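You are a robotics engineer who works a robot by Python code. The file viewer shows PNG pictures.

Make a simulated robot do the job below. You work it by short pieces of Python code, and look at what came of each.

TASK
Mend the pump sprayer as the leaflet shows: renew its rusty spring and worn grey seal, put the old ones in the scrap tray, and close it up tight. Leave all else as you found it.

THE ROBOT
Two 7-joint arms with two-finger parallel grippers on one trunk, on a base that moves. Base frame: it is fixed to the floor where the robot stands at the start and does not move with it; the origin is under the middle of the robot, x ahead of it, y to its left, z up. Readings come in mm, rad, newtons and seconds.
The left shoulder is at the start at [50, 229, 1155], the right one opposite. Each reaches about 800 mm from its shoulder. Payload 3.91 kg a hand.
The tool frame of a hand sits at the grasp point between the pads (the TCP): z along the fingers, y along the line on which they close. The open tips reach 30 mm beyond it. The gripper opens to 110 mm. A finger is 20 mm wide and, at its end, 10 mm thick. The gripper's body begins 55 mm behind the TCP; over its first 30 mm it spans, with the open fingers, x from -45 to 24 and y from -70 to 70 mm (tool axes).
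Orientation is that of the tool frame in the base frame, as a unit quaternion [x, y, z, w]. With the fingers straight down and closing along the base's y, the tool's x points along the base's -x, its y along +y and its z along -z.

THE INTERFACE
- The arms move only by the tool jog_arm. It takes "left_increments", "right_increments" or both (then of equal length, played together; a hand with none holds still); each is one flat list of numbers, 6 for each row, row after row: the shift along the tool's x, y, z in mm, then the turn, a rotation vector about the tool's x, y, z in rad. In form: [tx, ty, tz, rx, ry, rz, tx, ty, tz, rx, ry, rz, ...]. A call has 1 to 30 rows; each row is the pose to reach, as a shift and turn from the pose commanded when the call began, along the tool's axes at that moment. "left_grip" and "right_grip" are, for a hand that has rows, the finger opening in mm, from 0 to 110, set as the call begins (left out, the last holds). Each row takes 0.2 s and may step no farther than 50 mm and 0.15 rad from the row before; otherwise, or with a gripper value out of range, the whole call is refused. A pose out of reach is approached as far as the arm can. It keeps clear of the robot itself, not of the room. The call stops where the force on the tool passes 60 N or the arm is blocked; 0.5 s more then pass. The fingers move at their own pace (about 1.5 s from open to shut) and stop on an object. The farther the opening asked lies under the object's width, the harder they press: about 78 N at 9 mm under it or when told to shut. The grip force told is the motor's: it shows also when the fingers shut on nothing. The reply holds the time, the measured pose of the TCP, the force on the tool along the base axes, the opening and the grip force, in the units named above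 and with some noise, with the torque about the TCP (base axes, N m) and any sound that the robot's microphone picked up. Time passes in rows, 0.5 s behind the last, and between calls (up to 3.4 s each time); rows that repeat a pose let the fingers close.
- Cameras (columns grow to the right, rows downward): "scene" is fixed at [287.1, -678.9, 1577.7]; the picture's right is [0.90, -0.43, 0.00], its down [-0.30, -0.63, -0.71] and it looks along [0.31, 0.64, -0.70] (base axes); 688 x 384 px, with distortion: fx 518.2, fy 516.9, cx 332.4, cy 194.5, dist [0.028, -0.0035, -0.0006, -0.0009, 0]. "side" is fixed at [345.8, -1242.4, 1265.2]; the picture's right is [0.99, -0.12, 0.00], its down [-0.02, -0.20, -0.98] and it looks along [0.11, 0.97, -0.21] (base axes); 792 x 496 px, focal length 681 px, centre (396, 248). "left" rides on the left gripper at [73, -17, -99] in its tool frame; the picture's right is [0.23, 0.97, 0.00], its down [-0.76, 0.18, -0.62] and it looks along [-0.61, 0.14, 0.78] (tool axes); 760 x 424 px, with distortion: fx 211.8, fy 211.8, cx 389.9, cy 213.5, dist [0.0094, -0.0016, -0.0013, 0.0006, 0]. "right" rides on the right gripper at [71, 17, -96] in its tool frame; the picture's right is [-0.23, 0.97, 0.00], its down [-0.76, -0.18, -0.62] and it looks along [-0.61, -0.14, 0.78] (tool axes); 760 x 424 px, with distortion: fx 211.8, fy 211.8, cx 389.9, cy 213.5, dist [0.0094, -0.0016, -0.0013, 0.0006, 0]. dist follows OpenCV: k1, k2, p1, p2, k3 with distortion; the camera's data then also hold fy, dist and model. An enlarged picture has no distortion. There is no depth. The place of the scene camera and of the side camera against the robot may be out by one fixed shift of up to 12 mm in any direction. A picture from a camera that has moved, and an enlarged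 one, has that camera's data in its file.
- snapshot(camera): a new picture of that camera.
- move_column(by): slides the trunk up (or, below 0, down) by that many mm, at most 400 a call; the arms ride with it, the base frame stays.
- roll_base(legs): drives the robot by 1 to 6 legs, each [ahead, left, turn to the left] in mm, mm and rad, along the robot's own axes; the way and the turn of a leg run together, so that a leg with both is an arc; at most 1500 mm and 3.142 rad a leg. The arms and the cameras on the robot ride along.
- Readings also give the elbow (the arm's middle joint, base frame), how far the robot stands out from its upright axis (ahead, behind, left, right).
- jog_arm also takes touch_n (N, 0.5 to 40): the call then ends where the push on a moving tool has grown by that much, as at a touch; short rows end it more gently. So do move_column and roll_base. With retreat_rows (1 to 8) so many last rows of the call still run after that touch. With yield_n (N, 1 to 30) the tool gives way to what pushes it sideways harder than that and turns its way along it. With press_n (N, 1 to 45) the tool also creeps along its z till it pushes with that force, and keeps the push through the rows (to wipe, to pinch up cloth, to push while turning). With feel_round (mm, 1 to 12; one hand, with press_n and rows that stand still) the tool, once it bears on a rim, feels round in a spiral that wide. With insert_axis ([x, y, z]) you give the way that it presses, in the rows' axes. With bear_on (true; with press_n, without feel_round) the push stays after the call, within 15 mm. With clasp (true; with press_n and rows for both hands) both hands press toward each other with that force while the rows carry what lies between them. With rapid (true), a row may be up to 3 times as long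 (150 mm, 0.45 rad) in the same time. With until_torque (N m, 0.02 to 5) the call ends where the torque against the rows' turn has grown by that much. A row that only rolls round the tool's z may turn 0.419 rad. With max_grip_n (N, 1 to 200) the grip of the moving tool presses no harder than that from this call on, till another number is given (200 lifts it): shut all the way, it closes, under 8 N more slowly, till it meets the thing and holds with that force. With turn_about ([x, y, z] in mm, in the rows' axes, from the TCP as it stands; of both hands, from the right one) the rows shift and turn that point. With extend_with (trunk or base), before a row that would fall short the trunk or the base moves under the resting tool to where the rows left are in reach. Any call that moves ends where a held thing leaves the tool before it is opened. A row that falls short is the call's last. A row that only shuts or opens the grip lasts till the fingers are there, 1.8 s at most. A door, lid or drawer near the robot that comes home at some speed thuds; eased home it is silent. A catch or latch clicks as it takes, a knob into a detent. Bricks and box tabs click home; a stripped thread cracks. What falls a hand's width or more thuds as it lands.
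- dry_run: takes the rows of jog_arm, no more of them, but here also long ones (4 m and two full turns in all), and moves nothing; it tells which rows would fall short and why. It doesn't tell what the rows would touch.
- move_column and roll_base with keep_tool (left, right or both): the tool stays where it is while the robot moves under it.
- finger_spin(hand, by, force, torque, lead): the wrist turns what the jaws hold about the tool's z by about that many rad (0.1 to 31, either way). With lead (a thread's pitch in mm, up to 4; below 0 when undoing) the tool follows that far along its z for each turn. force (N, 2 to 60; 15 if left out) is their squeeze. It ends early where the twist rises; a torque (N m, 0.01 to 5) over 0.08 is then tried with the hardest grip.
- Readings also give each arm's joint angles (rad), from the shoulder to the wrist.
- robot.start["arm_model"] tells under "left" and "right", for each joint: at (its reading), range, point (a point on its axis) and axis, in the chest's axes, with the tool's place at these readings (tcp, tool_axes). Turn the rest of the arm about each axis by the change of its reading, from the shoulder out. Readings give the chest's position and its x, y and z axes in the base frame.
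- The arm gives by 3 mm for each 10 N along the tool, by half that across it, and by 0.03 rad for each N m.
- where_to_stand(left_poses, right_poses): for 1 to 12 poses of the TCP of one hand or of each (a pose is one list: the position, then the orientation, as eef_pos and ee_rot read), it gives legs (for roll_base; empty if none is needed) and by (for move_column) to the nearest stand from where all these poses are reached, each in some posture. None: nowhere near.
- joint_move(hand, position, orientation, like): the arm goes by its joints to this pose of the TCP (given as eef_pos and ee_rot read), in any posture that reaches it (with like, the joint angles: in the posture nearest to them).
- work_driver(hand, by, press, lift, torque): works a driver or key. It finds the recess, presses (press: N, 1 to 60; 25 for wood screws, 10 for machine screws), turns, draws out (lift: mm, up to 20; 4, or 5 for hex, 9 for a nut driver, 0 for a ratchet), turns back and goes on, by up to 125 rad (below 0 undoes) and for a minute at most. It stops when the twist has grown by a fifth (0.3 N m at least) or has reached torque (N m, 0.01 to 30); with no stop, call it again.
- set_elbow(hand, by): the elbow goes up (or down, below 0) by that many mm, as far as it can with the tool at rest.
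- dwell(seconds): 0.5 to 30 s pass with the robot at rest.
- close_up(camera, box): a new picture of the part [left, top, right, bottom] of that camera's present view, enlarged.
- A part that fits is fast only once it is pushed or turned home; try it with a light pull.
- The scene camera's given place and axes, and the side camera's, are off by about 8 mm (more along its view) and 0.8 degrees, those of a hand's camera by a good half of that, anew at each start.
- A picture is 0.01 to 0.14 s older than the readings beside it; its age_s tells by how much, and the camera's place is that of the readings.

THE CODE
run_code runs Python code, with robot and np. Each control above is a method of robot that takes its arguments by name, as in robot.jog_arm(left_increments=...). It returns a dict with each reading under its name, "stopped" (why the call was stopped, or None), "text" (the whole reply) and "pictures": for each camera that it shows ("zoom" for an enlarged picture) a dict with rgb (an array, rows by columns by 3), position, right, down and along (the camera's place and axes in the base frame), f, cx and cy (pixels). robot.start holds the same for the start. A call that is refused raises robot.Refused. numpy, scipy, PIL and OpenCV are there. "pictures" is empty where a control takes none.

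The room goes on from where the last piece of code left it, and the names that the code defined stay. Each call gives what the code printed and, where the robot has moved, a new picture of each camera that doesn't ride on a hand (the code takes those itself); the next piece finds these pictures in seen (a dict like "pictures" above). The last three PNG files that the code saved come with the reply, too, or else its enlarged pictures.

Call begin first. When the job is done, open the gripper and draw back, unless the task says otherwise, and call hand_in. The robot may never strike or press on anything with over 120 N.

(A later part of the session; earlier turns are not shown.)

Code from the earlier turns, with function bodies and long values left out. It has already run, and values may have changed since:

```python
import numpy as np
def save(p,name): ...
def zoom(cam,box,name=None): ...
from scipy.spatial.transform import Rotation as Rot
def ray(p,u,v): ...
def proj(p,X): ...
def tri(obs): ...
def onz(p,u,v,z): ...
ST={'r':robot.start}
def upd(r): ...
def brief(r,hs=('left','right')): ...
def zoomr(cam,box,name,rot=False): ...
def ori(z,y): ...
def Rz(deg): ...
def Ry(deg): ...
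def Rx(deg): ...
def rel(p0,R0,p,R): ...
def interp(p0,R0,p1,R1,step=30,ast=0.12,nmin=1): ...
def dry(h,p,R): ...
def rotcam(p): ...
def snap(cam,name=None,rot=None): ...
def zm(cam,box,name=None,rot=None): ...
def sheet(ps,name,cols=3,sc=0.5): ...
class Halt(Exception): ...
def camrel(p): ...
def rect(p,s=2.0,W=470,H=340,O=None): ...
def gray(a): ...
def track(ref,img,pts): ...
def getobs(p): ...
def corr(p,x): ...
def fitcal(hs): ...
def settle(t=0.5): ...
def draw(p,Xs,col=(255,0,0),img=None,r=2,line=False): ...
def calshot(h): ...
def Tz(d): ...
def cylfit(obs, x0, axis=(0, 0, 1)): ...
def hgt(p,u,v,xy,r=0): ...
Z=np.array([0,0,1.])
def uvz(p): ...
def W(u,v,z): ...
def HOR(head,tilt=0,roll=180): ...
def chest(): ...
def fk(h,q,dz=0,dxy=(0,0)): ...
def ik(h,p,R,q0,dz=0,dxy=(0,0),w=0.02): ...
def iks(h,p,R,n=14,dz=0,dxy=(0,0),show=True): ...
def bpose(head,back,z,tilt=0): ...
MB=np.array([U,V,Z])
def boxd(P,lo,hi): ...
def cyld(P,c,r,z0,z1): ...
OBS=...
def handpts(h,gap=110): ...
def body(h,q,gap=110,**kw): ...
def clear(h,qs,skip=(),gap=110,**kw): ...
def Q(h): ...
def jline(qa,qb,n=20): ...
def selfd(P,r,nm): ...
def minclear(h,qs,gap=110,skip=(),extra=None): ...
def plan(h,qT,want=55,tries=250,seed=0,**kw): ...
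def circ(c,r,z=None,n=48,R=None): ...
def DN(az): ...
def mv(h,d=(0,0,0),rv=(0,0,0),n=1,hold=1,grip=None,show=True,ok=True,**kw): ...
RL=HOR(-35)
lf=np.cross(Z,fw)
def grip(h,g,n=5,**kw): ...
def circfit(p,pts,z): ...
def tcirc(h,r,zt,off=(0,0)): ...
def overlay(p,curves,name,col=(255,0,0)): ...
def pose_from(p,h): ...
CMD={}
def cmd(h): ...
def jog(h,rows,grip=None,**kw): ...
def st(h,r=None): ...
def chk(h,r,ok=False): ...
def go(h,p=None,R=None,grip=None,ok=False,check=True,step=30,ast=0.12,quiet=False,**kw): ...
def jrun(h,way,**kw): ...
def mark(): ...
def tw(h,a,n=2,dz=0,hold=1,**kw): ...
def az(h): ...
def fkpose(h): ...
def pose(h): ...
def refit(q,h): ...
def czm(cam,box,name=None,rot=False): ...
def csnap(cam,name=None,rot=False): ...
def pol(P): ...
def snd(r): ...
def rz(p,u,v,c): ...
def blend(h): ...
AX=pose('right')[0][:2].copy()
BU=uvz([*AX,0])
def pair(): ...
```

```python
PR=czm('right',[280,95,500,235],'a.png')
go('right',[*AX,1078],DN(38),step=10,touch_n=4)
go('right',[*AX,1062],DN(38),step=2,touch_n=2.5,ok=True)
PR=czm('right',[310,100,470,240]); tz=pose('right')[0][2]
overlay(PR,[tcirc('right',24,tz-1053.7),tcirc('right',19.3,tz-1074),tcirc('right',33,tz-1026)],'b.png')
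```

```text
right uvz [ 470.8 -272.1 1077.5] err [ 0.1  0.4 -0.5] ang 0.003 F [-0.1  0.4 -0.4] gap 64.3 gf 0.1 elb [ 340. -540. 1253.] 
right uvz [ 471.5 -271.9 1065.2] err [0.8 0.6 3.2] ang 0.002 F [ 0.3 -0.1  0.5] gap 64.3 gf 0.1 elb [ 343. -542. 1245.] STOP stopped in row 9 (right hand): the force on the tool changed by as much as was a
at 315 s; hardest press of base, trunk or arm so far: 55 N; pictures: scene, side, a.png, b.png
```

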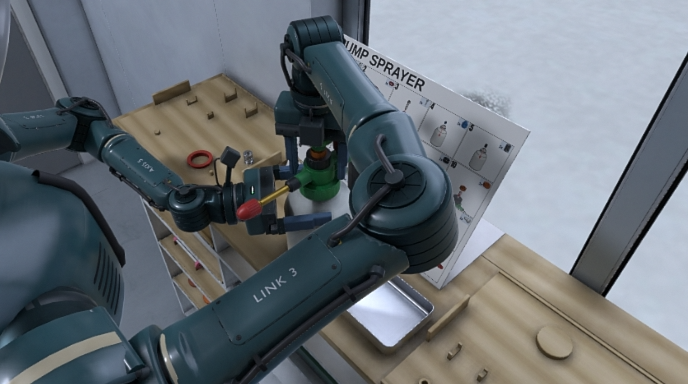

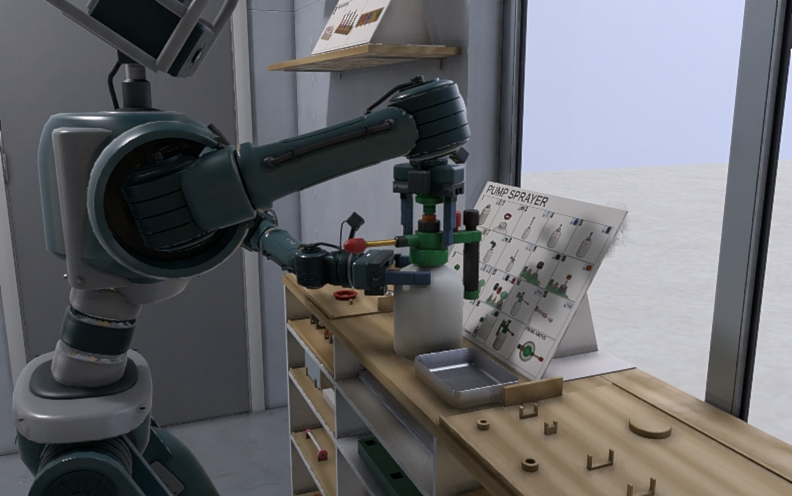

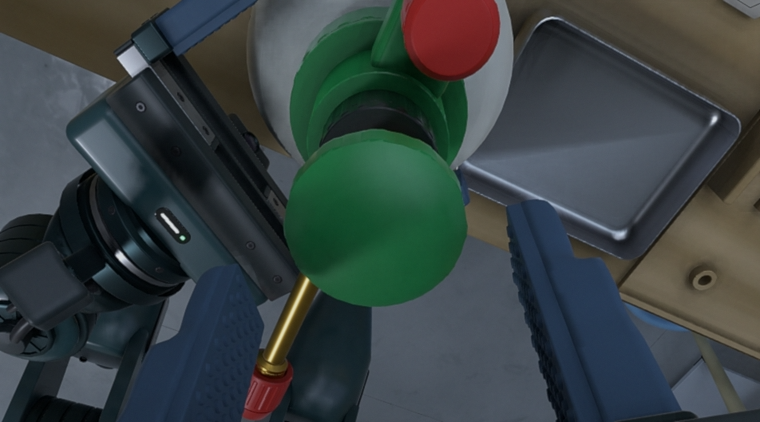

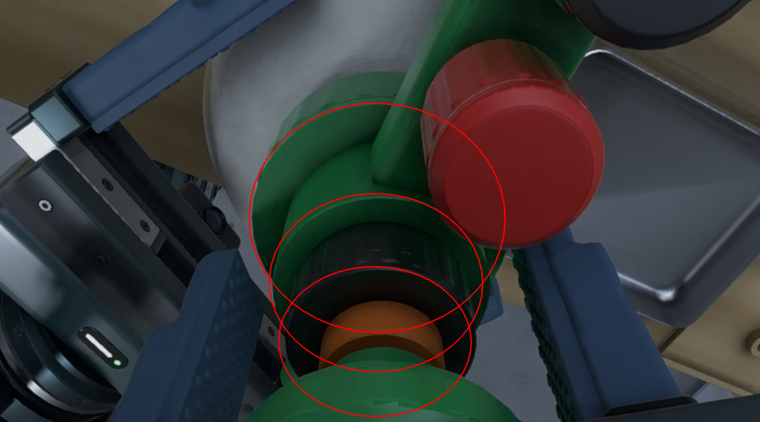

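```python
r=jog('right',[[0,1.0,-0.3,0,0,-0.03]]*2); chk('right',r)
grip('right',30,n=6); st('right',settle())
def neckpic(): return czm('left',[330,140,480,225])
M=[neckpic()]
for k in range(4):
    mv('right',Z*2.5,n=2,show=False); settle(); st('right'); st('left')
    if ST['r']['right_mean force'][2]<-22: break
M.append(neckpic()); sheet(M,'a.png',cols=2,sc=0.8)
```

```text
right uvz [ 470.8 -273.6 1065.3] F [ 0.5 -0.6  0.4] T [-0.02 -0.01 -0.08] gap 46.2 gf 78.0 
right uvz [ 470.8 -273.6 1065.3] F [ 0.3 -0.1 -0. ] T [ 0.03 -0.03 -0.04] gap 46.2 gf 78.2 
right uvz [ 471.1 -273.5 1065.4] F [-0.1 -0.7 -6.1] T [-0.02 -0.02 -0.1 ] gap 46.2 gf 77.9 
left uvz [ 459.  -263.1  988. ] F [0.2 0.2 3. ] T [-0.05 -0.01  0.09] gap 102.4 gf 72.2 
right uvz [ 472.  -272.  1067.1] F [  0.7  -2.1 -11.4] T [-0.14 -0.08 -0.05] gap 46.2 gf 77.9 
left uvz [ 458.7 -261.8  989.2] F [-0.7  2.4  6.4] T [-0.09  0.04  0.07] gap 102.4 gf 72.1 
right uvz [ 472.3 -272.9 1067.3] F [  0.6  -2.1 -13.8] T [-0.16 -0.12 -0.1 ] gap 46.2 gf 78.1 
left uvz [ 459.1 -262.   991.4] F [-0.3  2.4  8.7] T [-0.1   0.03  0.1 ] gap 102.4 gf 72.0 
right uvz [ 472.5 -273.1 1068.6] F [ -0.5  -1.  -16.8] T [-0.13 -0.1  -0.14] gap 46.2 gf 78.1 
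left uvz [ 459.3 -262.5  992.5] F [-0.1  0.9 11.9] T [-0.1   0.04  0.12] gap 102.4 gf 71.1
at 323 s; hardest press of base, trunk or arm so far: 55 N; pictures: scene, side, a.png
```

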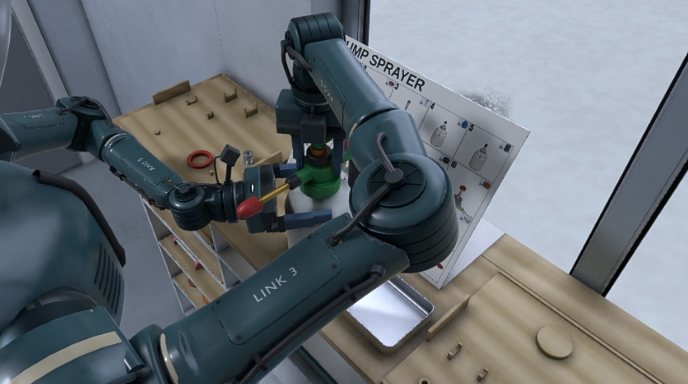

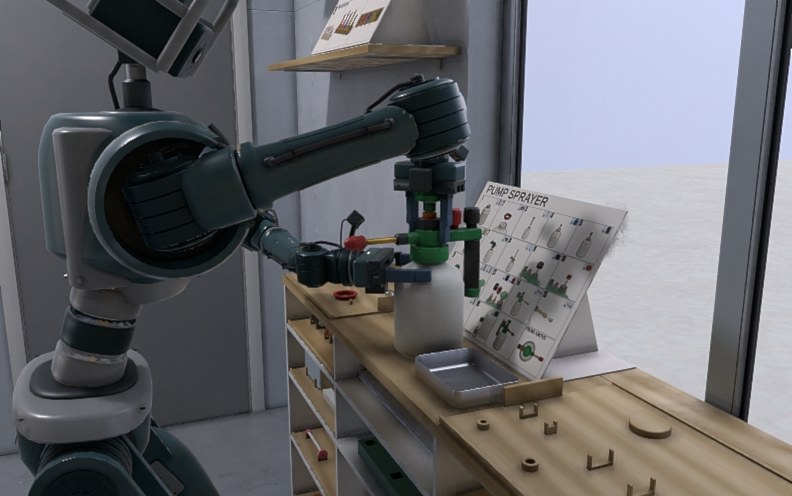

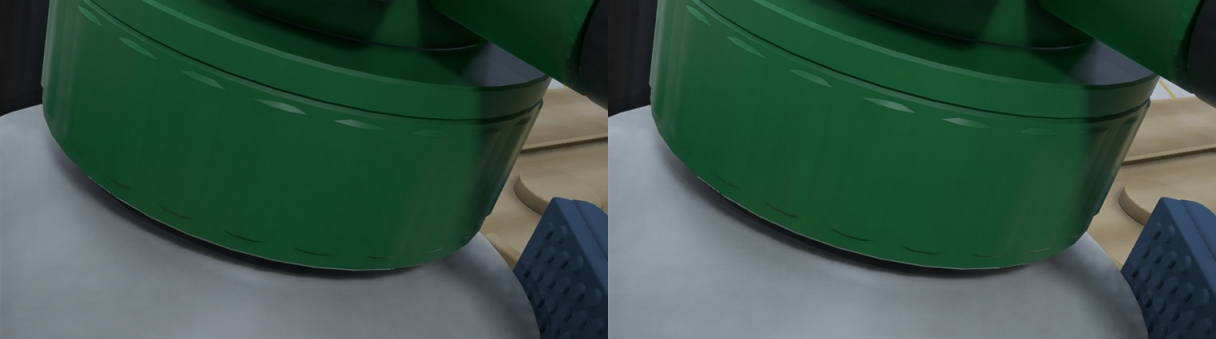

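```python
mv('right',-Z*11,n=4); st('right',settle()); st('left')
grip('left',110); CMD.pop('left',None)
pb,_=bpose(-35,17,984.5)
go('left',pb+lf*1.5,RL,step=2,touch_n=4,ok=True)
grip('left',102,n=5); mv('left',-Z*10,n=4,grip=92,hold=4); st('left',settle()); st('right')
M=[neckpic()]
for k in range(12):
    r=tw('right',0.04 if k<4 else 0.02); settle(); print(az('right'),r['stopped']); st('right'); st('left'); M.append(neckpic())
    if abs(ST['r']['right_wrist_torque'][2])>3.2 or ST['r']['left_gripper_force']<25: break
sheet([M[0],M[-1]],'a.png',cols=2,sc=0.8)
```

```text
right uvz [ 470.8 -273.4 1064.4] F [ 0.1 -1.  -2.8] T [-0.08  0.01 -0.14] gap 46.2 gf 77.6 
right uvz [ 470.8 -273.4 1064.4] F [-0.3 -1.1 -1.4] T [-0.01  0.02 -0.13] gap 46.2 gf 77.6 
left uvz [ 459.1 -262.1  988. ] F [ 0.3 -0.   4. ] T [-0.08 -0.03  0.07] gap 102.3 gf 71.9 
left uvz [ 459.2 -261.9  987.5] F [-0.1 -0.1  0.8] T [-0.01  0.   -0.01] gap 110.1 gf 0.0 
left uvz [ 457.2 -262.2  985.2] err [-0.5 -0.7  0.7] ang 0.005 F [ 0.4 -0.1  0.2] gap 110.1 gf 0.0 elb [ 261.  143. 1010.] 
left uvz [ 456.7 -261.6  984.8] F [0.9 1.4 0.6] T [ 0.02 -0.04  0.07] gap 105.7 gf 29.4 
left uvz [ 457.  -261.3  984. ] F [ 0.1  4.2 19.6] T [-0.12  0.02  0.07] gap 105.1 gf 73.8 
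left uvz [ 457.  -261.3  984. ] F [-0.1  3.7 19.3] T [-0.14 -0.01  0.06] gap 105.1 gf 73.6 
right uvz [ 470.  -273.7 1064.7] F [ 1.7 -2.4 -1.2] T [-0.01  0.   -0.03] gap 46.2 gf 77.9 
40.3 None
right uvz [ 471.1 -273.7 1065.1] F [ 1.7 -2.2 -2.1] T [ 0.02  0.04 -0.71] gap 46.2 gf 77.7 
left uvz [ 456.1 -261.5  984.4] F [-2.5  3.7 17.9] T [-0.16 -0.23  0.54] gap 105.1 gf 74.3 
41.7 None
right uvz [ 471.  -274.1 1065.1] F [ 2.8 -1.1 -0. ] T [ 0.02  0.1  -1.31] gap 46.2 gf 77.9 
left uvz [ 457.1 -261.7  984.1] F [-2.5  1.7 18. ] T [-0.16 -0.26  1.03] gap 105.1 gf 74.1 
43.1 None
right uvz [ 471.7 -273.8 1064.9] F [ 1.6 -1.3  0.8] T [-0.03  0.08 -1.85] gap 46.2 gf 77.6 
left uvz [ 457.3 -261.6  984.4] F [-2.3 -0.1 18.1] T [-0.11 -0.26  1.64] gap 105.1 gf 72.8 
44.3 None
right uvz [ 471.2 -272.5 1065. ] F [ 4.  -0.1 -0.2] T [-0.    0.09 -2.41] gap 46.2 gf 77.6 
left uvz [ 456.9 -261.8  983.9] F [-3.5 -0.6 18.6] T [-0.09 -0.33  2.17] gap 105.1 gf 73.9 
44.9 None
right uvz [ 472.1 -272.9 1064.7] F [ 4.4  0.5 -0. ] T [-0.03  0.09 -2.68] gap 46.2 gf 78.2 
left uvz [ 457.1 -260.5  984. ] F [-4.  -0.9 19. ] T [-0.09 -0.31  2.47] gap 105.1 gf 73.3 
45.5 None
right uvz [ 471.9 -272.3 1064.7] F [ 2.7  1.1 -0.4] T [-0.02  0.04 -2.99] gap 46.2 gf 78.0 
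left uvz [ 457.2 -261.   984.1] F [-2.2 -2.5 18.8] T [-0.08 -0.29  2.7 ] gap 105.2 gf 72.9 
45.9 None
right uvz [ 472.3 -272.6 1064.2] F [ 2.1  1.4 -0.1] T [-0.04  0.04 -3.23] gap 46.2 gf 78.0 
left uvz [ 456.9 -261.2  984.5] F [-2.3 -2.7 19.1] T [-0.13 -0.26  2.91] gap 105.2 gf 73.4
at 340 s; hardest press of base, trunk or arm so far: 55 N; pictures: scene, side, a.png
```

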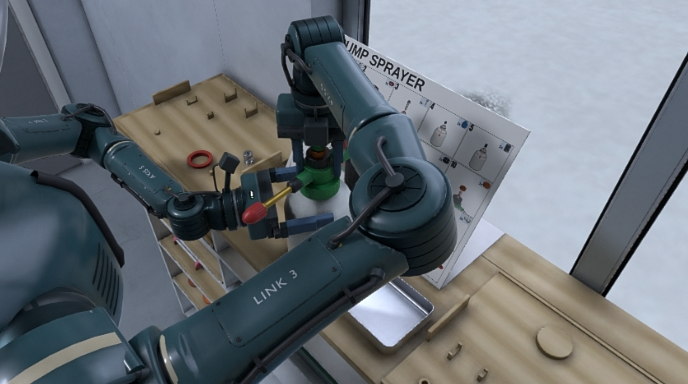

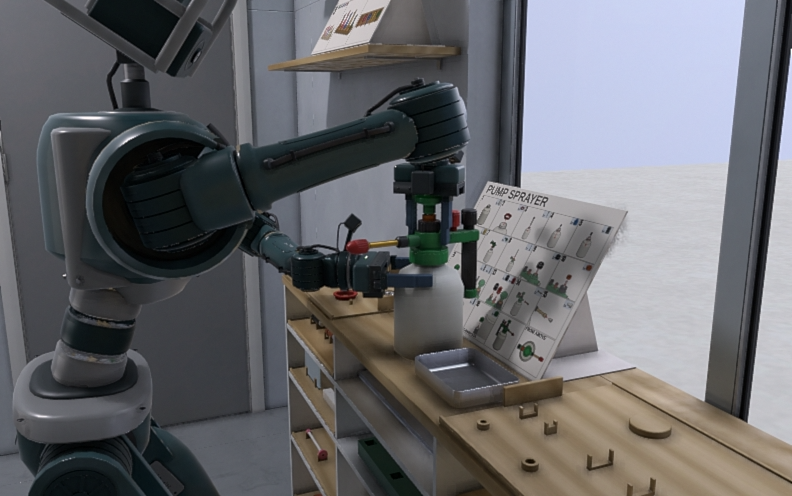

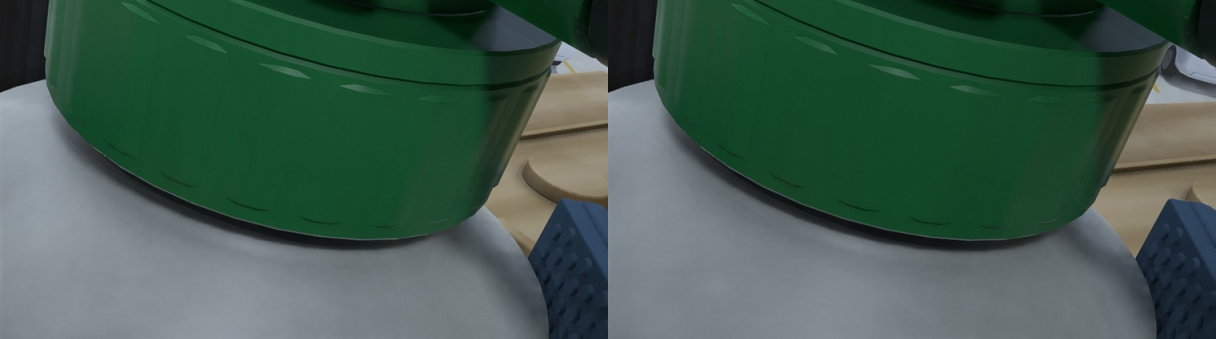

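```python
for k in range(5):
    r=tw('right',-0.05,n=2); settle()
    if ST['r']['right_wrist_torque'][2]>-0.5: break
st('right'); st('left')
grip('right',66); CMD.pop('right',None)
go('right',[*AX,1175],DN(38))
def gpose(A,zc=1068,tilt=40,zt=23,c=None):
    R=HOR(A-180,tilt); c=AX if c is None else c
    return np.array([*c,zc])-zt*R.apply([0,0,1]),R
for A_ in(215,245,275):
    print(A_); iks('right',*gpose(A_),n=8)
print(Q('right'))
```

```text
right uvz [ 470.2 -273.5 1064.9] F [ 2.8 -4.5  1.2] T [ 0.07  0.08 -0.09] gap 46.2 gf 77.9 
left uvz [ 456.4 -261.   984.7] F [-2.   5.5 17.9] T [-0.14 -0.19  0.32] gap 105.2 gf 72.7 
right uvz [ 470.5 -273.2 1064.9] F [ 0.3 -0.4  0.9] T [-0.05  0.02  0.02] gap 66.3 gf 0.0 
right uvz [ 471.3 -269.7 1175.8] err [0.6 2.7 0.8] ang 0.006 F [-0.2 -0.1 -0.1] gap 66.3 gf 0.1 elb [ 325. -522. 1294.] 
215
  k 1 margin 0.33 [ 1.95  0.65 -1.81  2.18 -2.13  0.93  1.21] elb [ 289. -659. 1251.]
  k 0 margin 0.33 [ 1.61  0.66 -1.44  2.18 -2.18  1.16  1.03] elb [ 303. -663. 1171.]
  k 6 margin 0.33 [ 1.16  0.52 -0.96  2.18 -2.32  1.48  0.77] elb [ 306. -627. 1058.]
  k 5 margin 0.33 [ 1.11  0.49 -0.91  2.18 -2.34  1.52  0.73] elb [ 305. -619. 1045.]
  k 4 margin 0.33 [ 1.1   0.48 -0.9   2.18 -2.34  1.53  0.72] elb [ 305. -617. 1042.]
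  k 7 margin 0.33 [ 1.07  0.45 -0.86  2.18 -2.36  1.56  0.69] elb [ 303. -610. 1032.]
245
  k 0 margin 0.51 [ 1.6   0.79 -1.45  2.   -1.58  0.82  0.11] elb [ 280. -693. 1167.]
  k 7 margin 0.51 [ 1.21  0.68 -0.98  2.   -1.75  1.14  0.08] elb [ 287. -669. 1080.]
  k 5 margin 0.51 [ 1.22  0.68 -1.    2.   -1.75  1.12  0.08] elb [ 287. -670. 1084.]
  k 6 margin 0.51 [ 0.97  0.49 -0.67  2.   -1.9   1.4   0.  ] elb [ 287. -624. 1015.]
  k 1 margin 0.27 [ 2.3   0.61 -2.3   2.   -0.9   0.27 -0.24] elb [ 252. -653. 1323.]
  k 4 margin 0.0 [-0.89  2.5   0.9   2.    2.11 -0.31  3.  ] elb [ 255. -661. 1311.]
275
  k 0 margin 0.83 [ 1.4   0.65 -1.19  1.65 -1.12  1.18 -0.73] elb [ 303. -660. 1122.]
  k 7 margin 0.79 [ 1.36  0.63 -1.13  1.65 -1.16  1.21 -0.71] elb [ 304. -656. 1112.]
  k 1 margin 0.66 [ 1.92  0.66 -1.9   1.65 -0.57  0.86 -1.06] elb [ 291. -662. 1240.]
  k 5 margin 0.5 [ 1.09  0.46 -0.71  1.65 -1.45  1.5  -0.63] elb [ 306. -612. 1041.]
  k 6 margin 0.47 [ 1.07  0.43 -0.67  1.65 -1.48  1.54 -0.63] elb [ 306. -606. 1034.]
  k 4 margin 0.0 [-1.15  2.51  1.13  1.65  2.68 -0.83  2.01] elb [ 288. -656. 1257.]
[ 2.023  0.178 -1.569  1.244 -1.168  1.782  0.45 ]
at 349 s; hardest press of base, trunk or arm so far: 55 N; pictures: scene, side
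```

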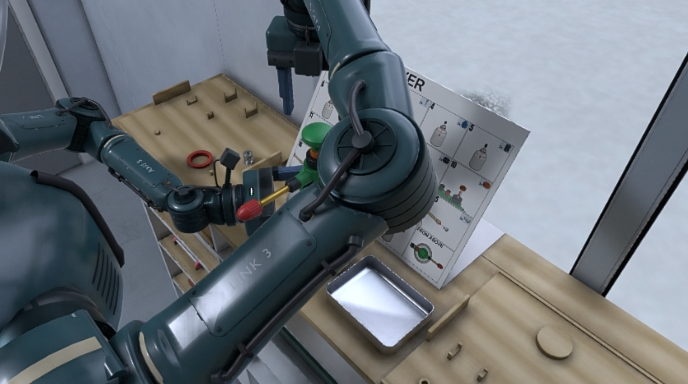

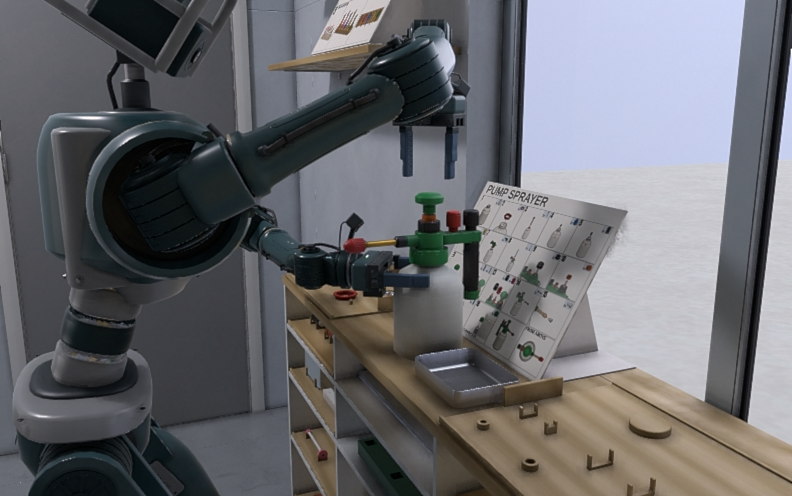

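```python
OBS['head']=lambda P:np.minimum.reduce([cyld(P,BU,26,1000,1122),boxd(P,[BU[0]-150,BU[1]-18,1027],[BU[0],BU[1]+14,1055]),boxd(P,[BU[0],BU[1]-15,930],[BU[0]+95,BU[1]+18,1090])])
p,R=gpose(228,zt=115)
go('right',p+Z*35,R,grip=56)
p,R=gpose(228,zt=70); go('right',p,R,step=15,touch_n=4)
PR=czm('right',[280,60,500,235]); overlay(PR,[circ(AX,19.3,1074),circ(AX,24,1054),circ(AX,12,1084)],'a.png')
p,R=gpose(228,zt=24); go('right',p,R,step=6,touch_n=3)
PR=czm('right',[280,60,500,235]); overlay(PR,[circ(AX,19.3,1074),circ(AX,24,1054),circ(AX,12,1084)],'b.png')
czm('scene',[270,100,370,210],'c.png')
```

```text
right uvz [ 413.5 -340.2 1176.2] err [ 1.7 -2.3 -0.7] ang 0.008 F [ 0.  -0.1  0.1] gap 56.6 gf 0.0 elb [ 232. -730. 1227.] 
right uvz [ 433.8 -312.4 1111. ] err [-1.  -0.1 -2. ] ang 0.002 F [0.2 0.2 0. ] gap 56.6 gf 0.1 elb [ 262. -708. 1204.] 
right uvz [ 457.2 -285.6 1083.6] err [-1.2  0.5  0.2] ang 0.003 F [0.2 0.1 0.3] gap 56.6 gf 0.0 elb [ 289. -686. 1191.]
at 358 s; hardest press of base, trunk or arm so far: 55 N; pictures: scene, side, a.png, b.png, c.png
```

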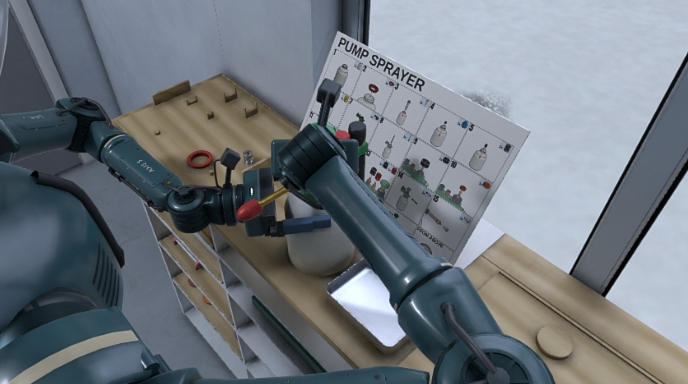

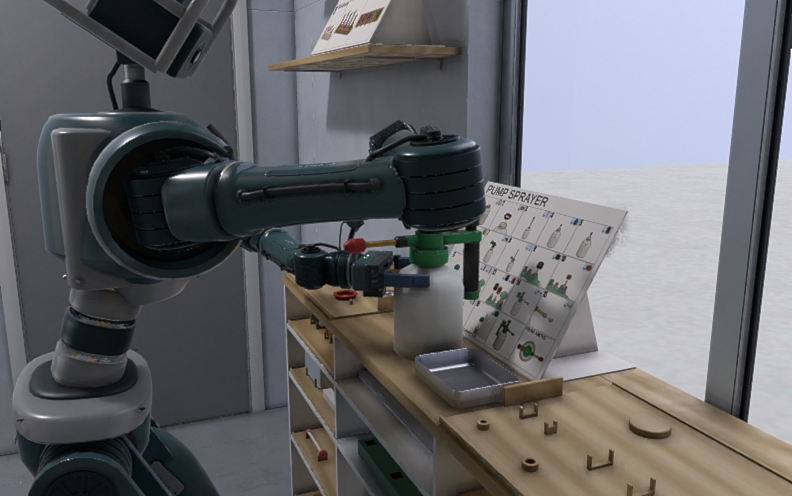

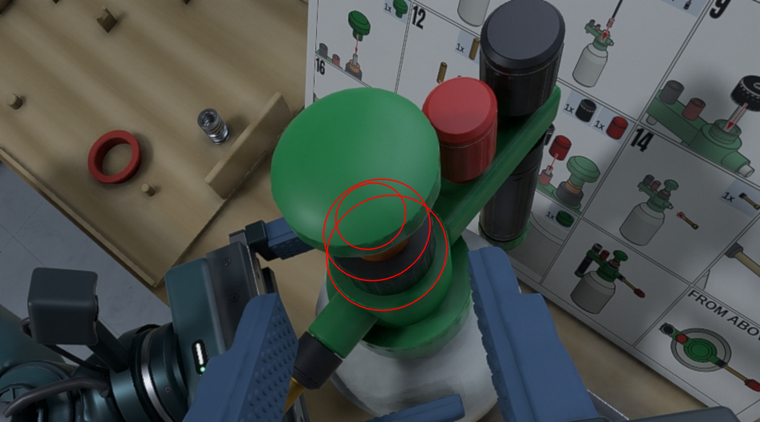

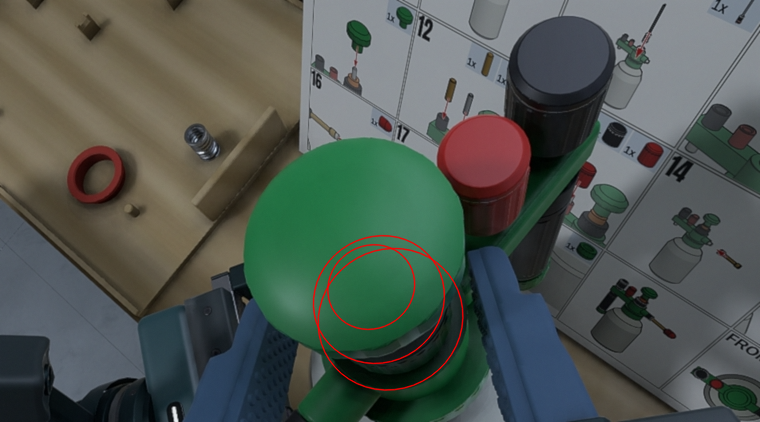

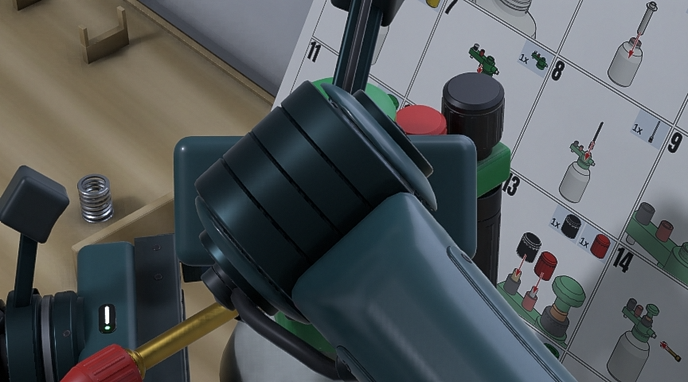

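```python
AX=AX+W(0.8,-1.3,0)[:2]; BU=uvz([*AX,0])
go('right',*gpose(228,zt=22.5))
grip('right',30,n=6); st('right',settle())
def axtorque(h,c=None):
    c=AX if c is None else c; r=ST['r']; F=np.array(r.get(h+'_mean force',r[h+'_force'])); d=(pose(h)[0]-[*c,0])/1000
    return round(float(r[h+'_wrist_torque'][2]+d[0]*F[1]-d[1]*F[0]),2)
def orbit(h,a,c=None,dz=0,n=None,**kw):
    c=np.array([*(AX if c is None else c),0]); t,R=cmd(h); n=n or max(2,int(np.ceil(abs(a)/0.08)))
    rows=[]
    for k in range(1,n+1):
        Rk=Rot.from_rotvec([0,0,a*k/n]); rows.append(rel(t,R,c+Rk.apply(t-c)+Z*dz*k/n,Rk*R))
    r=jog(h,rows+[rows[-1]],**kw); chk(h,r,True); settle(); return r
M=[czm('left',[340,0,520,100])]
for k in range(6):
    orbit('right',0.03); st('right'); print('T',axtorque('right'),axtorque('left')); M.append(czm('left',[340,0,520,100]))
    if abs(axtorque('right'))>0.9: break
sheet([M[0],M[-1]],'a.png',cols=2,sc=0.8)
```

```text
right uvz [ 459.9 -287.  1083. ] err [-0.1 -0.4  0.6] ang 0.004 F [ 0.1 -0.2  0.1] gap 56.6 gf 0.1 elb [ 284. -684. 1191.] 
right uvz [ 458.8 -288.3 1083.6] F [ 0.6 -1.7  0.6] T [-0.01  0.03  0.  ] gap 36.1 gf 46.7 
right uvz [ 458.8 -288.3 1083.6] F [ 1.2 -2.7  0.7] T [-0.02 -0.03 -0.04] gap 36.1 gf 46.7 
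right uvz [ 459.5 -288.3 1083.9] F [ 0.6 -1.8  0.7] T [-0.01  0.07 -0.28] gap 36.1 gf 46.5 
T -0.25 0.07
right uvz [ 460.1 -288.6 1083.7] F [-2.  -2.   0.8] T [-0.03  0.08 -0.26] gap 36.1 gf 46.3 
T -0.27 0.1
right uvz [ 460.8 -289.1 1083.5] F [-1.1 -0.6 -0.1] T [ 0.06  0.03 -0.25] gap 36.1 gf 46.4 
T -0.26 0.22
right uvz [ 460.8 -288.9 1083.3] F [-3.1  0.2  0.3] T [ 0.    0.05 -0.22] gap 36.1 gf 46.9 
T -0.27 0.17
right uvz [ 461.4 -289.  1083. ] F [-2.9 -1.7 -0.1] T [ 0.02 -0.03 -0.22] gap 36.1 gf 46.6 
T -0.25 0.26
right uvz [ 461.9 -289.7 1083.5] F [-1.  -1.8 -1.5] T [ 0.    0.   -0.26] gap 36.1 gf 46.1 
T -0.26 0.25
at 369 s; hardest press of base, trunk or arm so far: 55 N; pictures: scene, side, a.png
```

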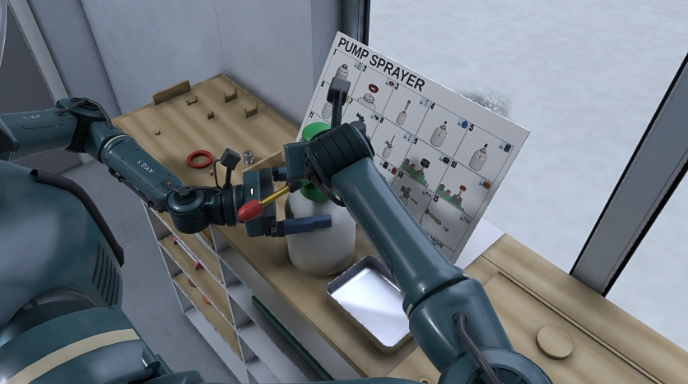

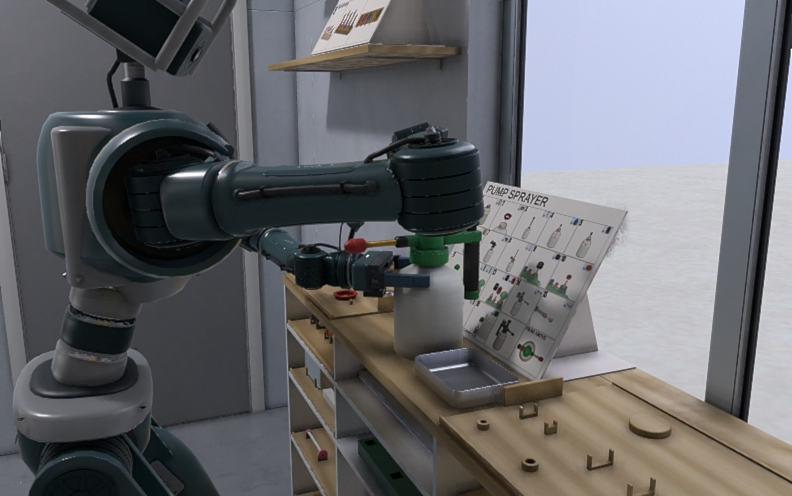

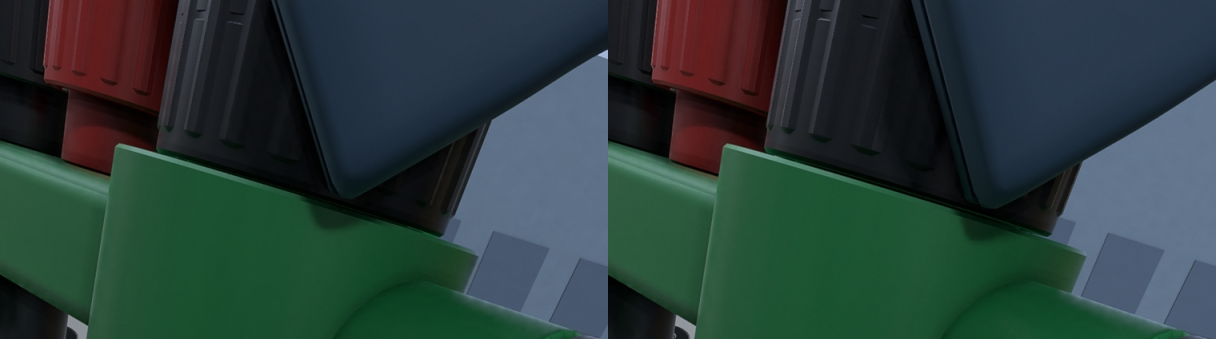

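```python
def Acur(h):
    d=MB@pose(h)[1].apply([0,0,1]); return float(np.degrees(np.arctan2(-d[1],-d[0]))%360)
GT=[np.degrees(0.18)]; M=[]
def gstroke(Aend):
    a=np.radians(Aend-Acur('right')); n=max(1,int(abs(a)/0.4))
    for k in range(n):
        orbit('right',a/n,dz=2.5*a/n/6.283); print('  A',round(Acur('right')),'T',axtorque('right'),'F',uvz(ST['r']['right_mean force']),'z',pose('right')[0][2].round(1))
        if np.linalg.norm(ST['r']['right_mean force'])>12: raise Halt('force')
    GT.append(np.degrees(a))
def gpull(d=2.0):
    mv('right',Z*d,n=2,show=False); settle(); f=ST['r']['right_mean force'][2]; mv('right',-Z*d,n=2,show=False); settle(); return f
gstroke(278); print('pull',gpull(),'turned',sum(GT))
M.append(czm('left',[340,0,520,100]))
def gregrip(A,zc):
    grip('right',48,n=3); CMD.pop('right',None)
    orbit('right',np.radians(A-Acur('right'))); go('right',*gpose(A,zc=zc,zt=22.5)); grip('right',30,n=5); settle()
gregrip(208,1068.3); gstroke(278); print('pull',gpull(),'turned',sum(GT))
M.append(czm('left',[340,0,520,100])); sheet(M,'a.png',cols=2,sc=0.8)
```

```text
A 278 T -0.05 F [ 0.3 -4.6  0.5] z 1085.3
pull -3.36 turned 50.568919551790714
right uvz [ 474.6 -291.1 1085.9] F [-1.3 -1.7 -0.6] T [-0.05 -0.01 -0.01] gap 47.8 gf 0.0 
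right uvz [ 456.7 -282.1 1079.5] err [ 0.5 -0.3 -3.3] ang 0.004 F [-0.2  0.3 -0.2] gap 48.4 gf 0.2 elb [ 307. -650. 1205.] 
right uvz [ 453.5 -284.  1083.8] F [-5.4 -3.4  3.5] T [ 0.01  0.02 -0.02] gap 36.6 gf 47.4 
  A 231 T -0.03 F [-4.3 -7.6  3.6] z 1084.0
  A 254 T -0.03 F [-1.  -9.2  5.2] z 1084.5
  A 277 T -0.03 F [ 1. -9.  6.] z 1083.9
pull 2.6 turned 120.76024485612314
at 391 s; hardest press of base, trunk or arm so far: 55 N; pictures: scene, side, a.png
```

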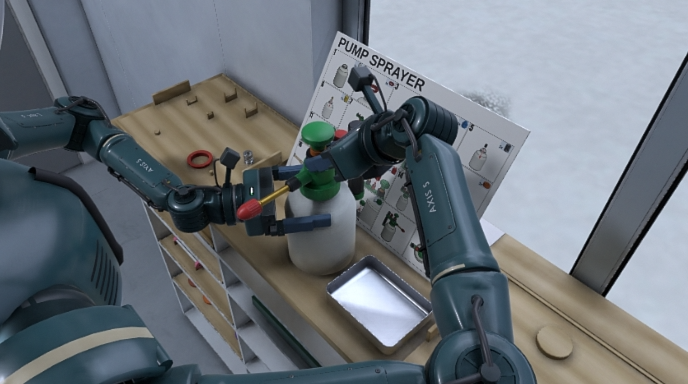

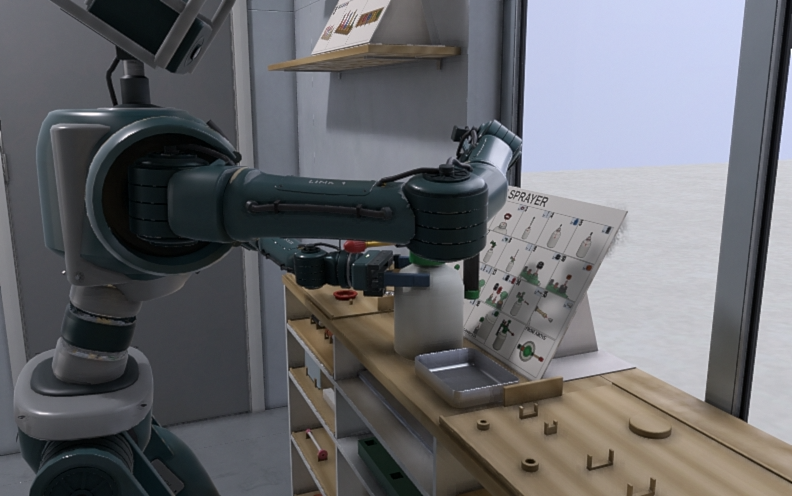

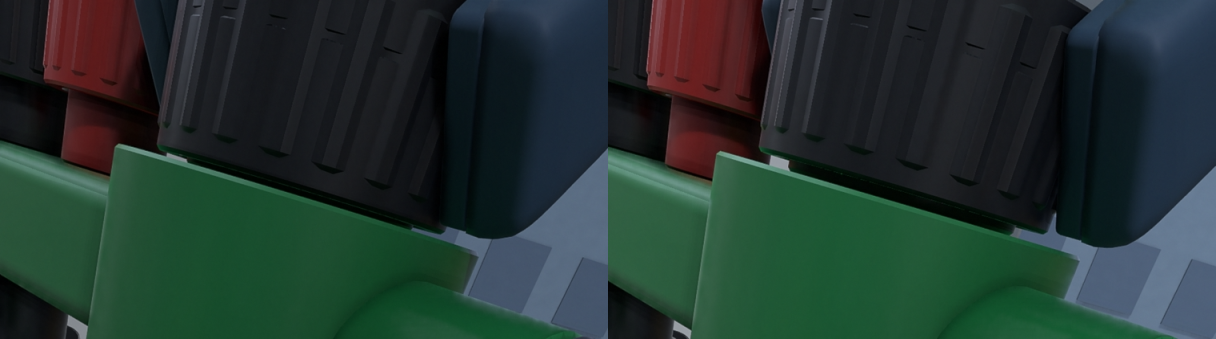

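```python
def relax(h,F0=(0,0,0),tol=1.6,k=0.22,n=4,axes=(1,1,1)):
    for i in range(n):
        F=(np.array(ST['r'].get(h+'_mean force',ST['r'][h+'_force']))-F0)*axes
        if np.linalg.norm(F)<tol: break
        mv(h,np.clip(F*k,-3,3),n=1,hold=1,show=False); settle()
    return uvz(ST['r'].get(h+'_mean force',ST['r'][h+'_force']))
print(relax('right')); t,R=pose('right'); c=t+22.5*R.apply([0,0,1]); print(uvz(c),uvz([*AX,0])); st('left')
ct,cR=cmd('right'); print('cmd contact',uvz(ct+22.5*cR.apply([0,0,1])))
```

```text
[ 1.1 -2.6  0.2]
[ 474.2 -279.3 1069.7] [ 471.5 -273.8    0. ]
left uvz [ 457.9 -261.2  986.1] F [ 0.2  3.  19. ] T [ 0.01 -0.21  0.04] gap 104.6 gf 68.4 
cmd contact [ 474.7 -277.9 1068.7]
at 395 s; hardest press of base, trunk or arm so far: 55 N; pictures: scene, side
```

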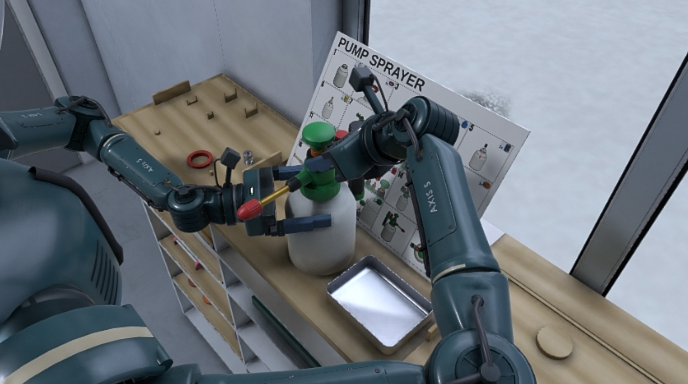

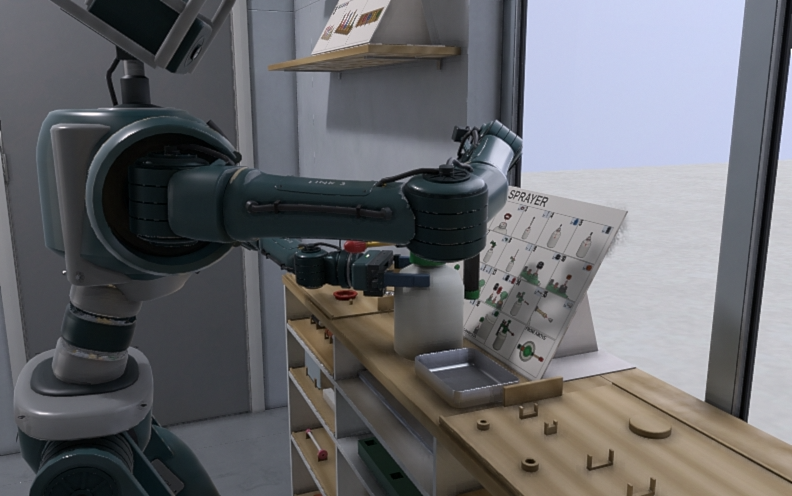

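```python
grip('right',50,n=4); CMD.pop('right',None)
go('right',*gpose(275,zc=1069,zt=75))
PR=czm('right',[280,60,500,235]); overlay(PR,[circ(AX,19.3,1075.3),circ(AX,19.3,1055.5),circ(AX,24,1054),circ(AX,33,1026)],'a.png')
PL=czm('left',[300,0,540,230]); overlay(PL,[circ(AX,19.3,1075.3),circ(AX,24,1054),circ(AX,33,1026),circ(AX,33,1003)],'b.png')
```

```text
right uvz [ 475.1 -295.1 1083.4] F [-2.2 -1.6  0.6] T [0.01 0.04 0.  ] gap 49.9 gf 0.0 
right uvz [ 476.2 -331.1 1116.5] err [-0.3 -0.1 -0.7] ang 0.005 F [-0.1 -0.   0.1] gap 50.4 gf 0.0 elb [ 286. -685. 1168.]
at 397 s; hardest press of base, trunk or arm so far: 55 N; pictures: scene, side, a.png, b.png
```

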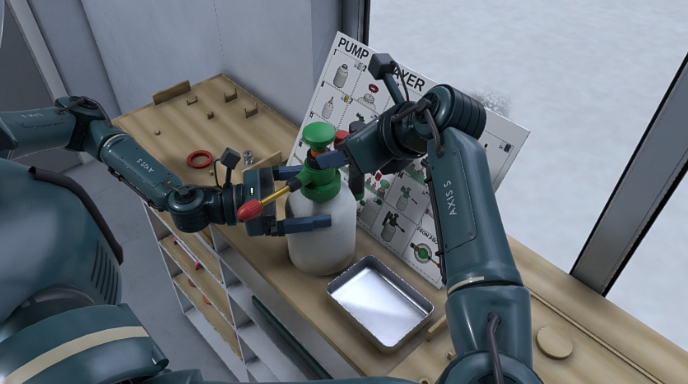

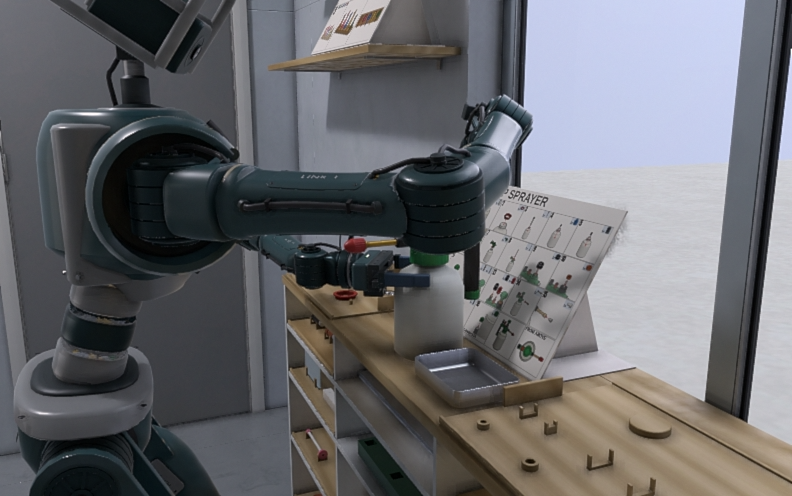

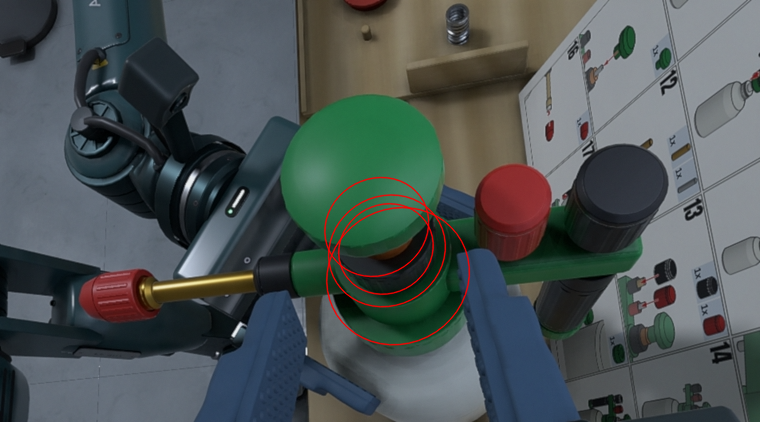

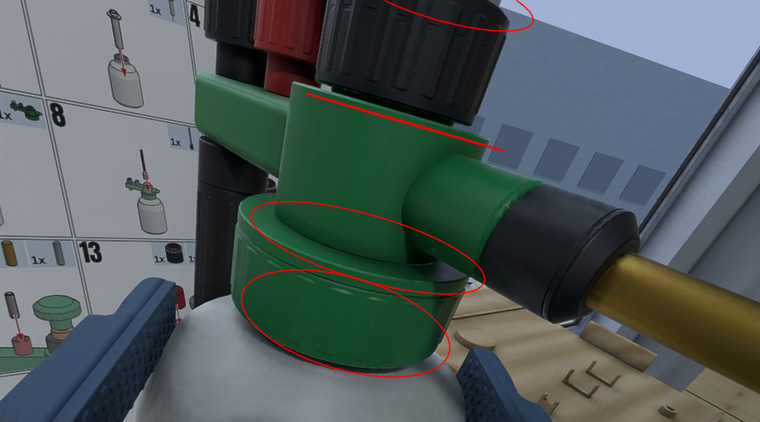

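```python
AX=AX+W(0.5,0,0)[:2]
def gzc(): return 1070.5+3.5*sum(GT)/360
def gregrip(A,first=False):
    if not first: grip('right',45,n=3)
    a=np.radians(A-Acur('right')); t,R=cmd('right')
    if abs(a)>0.05: orbit('right',a)
    go('right',*gpose(A,zc=gzc(),zt=20),quiet=True,step=8,touch_n=4)
    if np.linalg.norm(pose('right')[0]-gpose(A,zc=gzc(),zt=20)[0])>1.6: go('right',*gpose(A,zc=gzc(),zt=20),quiet=True)
    r=jog('right',[[0]*6]*5,32); chk('right',r); settle(); t,R=pose('right')
    print('grip at',uvz(t+20*R.apply([0,0,1])),'F',uvz(ST['r']['right_mean force']),'gap',ST['r']['right_finger_gap'],ST['r']['right_gripper_force'])
def gstroke(Aend):
    a=np.radians(Aend-Acur('right'))
    orbit('right',a,dz=3.5*a/6.283); GT.append(np.degrees(a))
    print('  turned',round(sum(GT)),'T',axtorque('right'),'F',uvz(ST['r']['right_mean force']),'z',pose('right')[0][2].round(1))
    if np.linalg.norm(ST['r']['right_mean force'])>12: raise Halt('force')
grip('right',45,n=3); orbit('right',np.radians(204-Acur('right')))
M=[]
gregrip(204,True)
for k in range(3):
    gstroke(243); print('  pull',gpull()); M.append(czm('left',[340,0,520,100]))
    if k<2: gregrip(204)
sheet(M,'a.png',cols=3,sc=0.6)
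```

```text
right uvz [ 475.8 -331.6 1117.8] F [-0.1 -0.   0.1] T [0.02 0.03 0.02] gap 45.1 gf 0.1 
grip at [ 471.6 -273.8 1071.2] F [ 0.2 -2.3 -0.2] gap 37.0 39.1
  turned 160 T -0.04 F [ 3.9 -2.7 -0.1] z 1084.8
  pull -2.11
right uvz [ 462.9 -288.2 1083.7] F [ 0.8 -0.6  0. ] T [ 0.01 -0.02  0.03] gap 45.1 gf 0.0 
grip at [ 472.8 -274.  1070.6] F [-1.1  0.  -0.1] gap 36.3 33.2
  turned 199 T -0.05 F [-2.4 -0.2 -3.2] z 1084.5
  pull -7.09
right uvz [ 465.5 -287.6 1084.2] F [-1.5  0.8 -0.8] T [ 0.02 -0.04  0.05] gap 45.3 gf 0.1 
grip at [ 473.  -274.2 1072.5] F [-0.7 -0.1  2.6] gap 36.6 38.2
  turned 238 T -0.01 F [ 0.6 -1.2  0.9] z 1086.1
  pull -0.63
at 440 s; hardest press of base, trunk or arm so far: 55 N; pictures: scene, side, a.png
```

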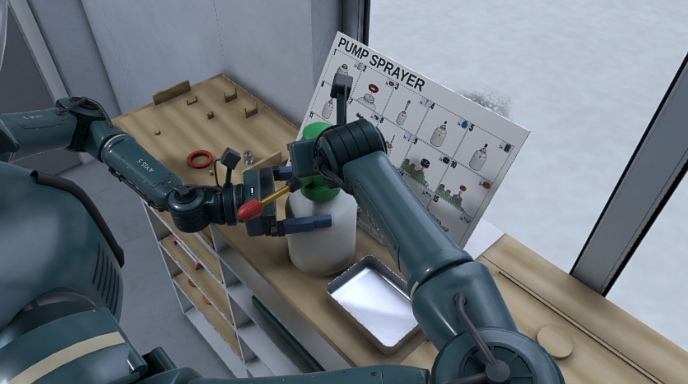

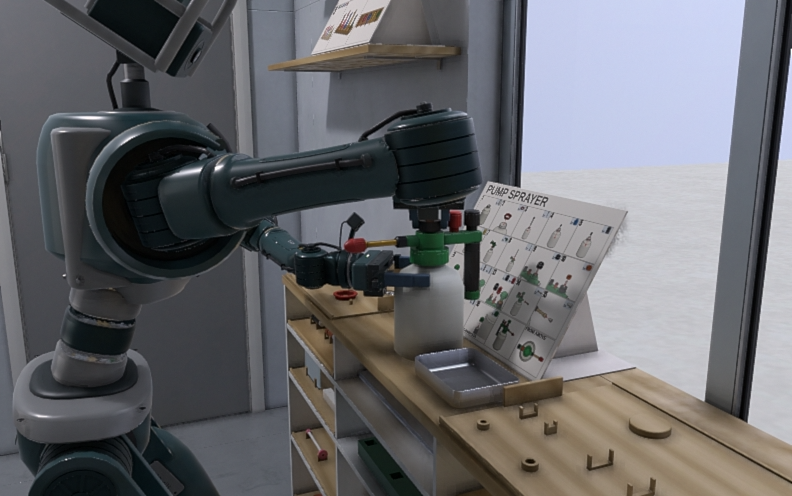

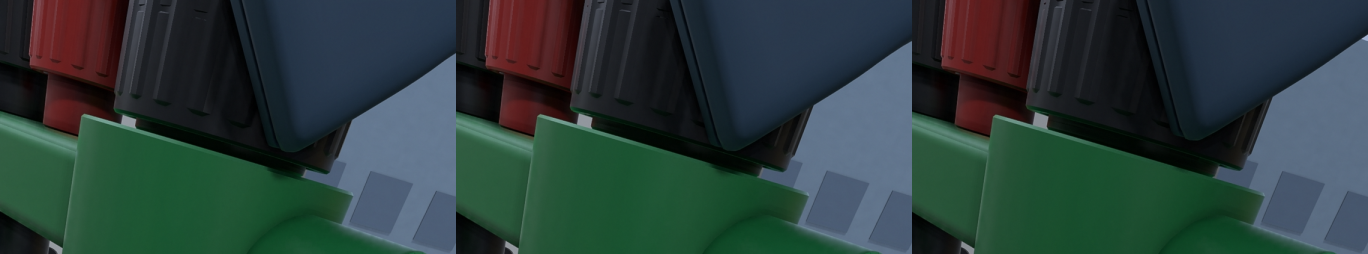

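```python
def gfree(d=3.0):
    f0=ST['r']['right_mean force'][2]; z0=pose('right')[0][2]
    mv('right',Z*d,n=2,show=False); settle(); f=ST['r']['right_mean force'][2]; z1=pose('right')[0][2]
    free=(f>-2.0 and f-f0>-2.2)
    print('  pull',f0,f,'dz',round(z1-z0,1),'FREE' if free else '')
    if not free: mv('right',-Z*d,n=2,show=False); settle()
    return free
M=[]
for k in range(6):
    gregrip(204); gstroke(243); fr=gfree(); M.append(czm('left',[340,0,520,100]))
    if fr: break
sheet(M,'a.png',cols=3,sc=0.6)
```

```text
right uvz [ 465.8 -287.7 1085.1] F [-1.4 -0.3  0.3] T [0.01 0.02 0.05] gap 44.3 gf 0.1 
grip at [ 472.9 -274.7 1072.3] F [ 0.3 -1.   0.7] gap 36.9 41.7
  turned 277 T 0.01 F [ 1.  -1.9 -1.8] z 1086.3
  pull -1.8 -8.51 dz -0.7 
right uvz [ 466.1 -287.9 1087.7] F [-2.2  0.7 -1.4] T [0.01 0.01 0.05] gap 44.9 gf 0.1 
grip at [ 473.3 -273.9 1073. ] F [ 1.1 -1.7  1.3] gap 36.5 35.9
  turned 316 T -0.05 F [ 4.3 -1.8  0.5] z 1086.7
  pull 0.48 -5.38 dz 0.0 
right uvz [ 464.  -287.4 1085.5] F [ 0.5 -0.2  0.2] T [ 0.02 -0.01  0.04] gap 44.8 gf 0.1 
grip at [ 471.2 -274.2 1074. ] F [ 1.  -2.4  0.2] gap 36.5 37.4
  turned 355 T -0.02 F [ 2.  -3.2  0.3] z 1087.4
  pull 0.3 -5.69 dz -0.0 
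right uvz [ 464.3 -288.1 1086.6] F [ 0.1 -0.5  0. ] T [-0.01  0.    0.  ] gap 45.0 gf 0.0 
grip at [ 472.2 -274.2 1073.4] F [-0.4 -0.6  0.7] gap 37.1 38.6
  turned 394 T -0.05 F [ 0.8 -3.3 -2.7] z 1085.7
  pull -2.71 -11.07 dz 0.4 
right uvz [ 464.2 -287.1 1087.5] F [-1.4 -0.6 -1. ] T [ 0.02 -0.04  0.04] gap 44.9 gf 0.0 
grip at [ 471.7 -274.7 1075. ] F [ 1.4 -2.2  1.1] gap 36.8 37.4
  turned 434 T -0.03 F [ 3.1 -2.3  1.8] z 1089.3
  pull 1.83 -4.72 dz -0.4 
right uvz [ 463.6 -287.5 1087.6] F [ 0.1 -0.9 -0. ] T [-0.01  0.   -0.01] gap 44.7 gf 0.1 
grip at [ 471.8 -274.  1075.3] F [ 0.8 -0.9  1.1] gap 36.3 33.7
  turned 473 T -0.02 F [ 1.6 -2.1  0.5] z 1088.6
  pull 0.52 -8.07 dz -0.1
at 512 s; hardest press of base, trunk or arm so far: 55 N; pictures: scene, side, a.png
```

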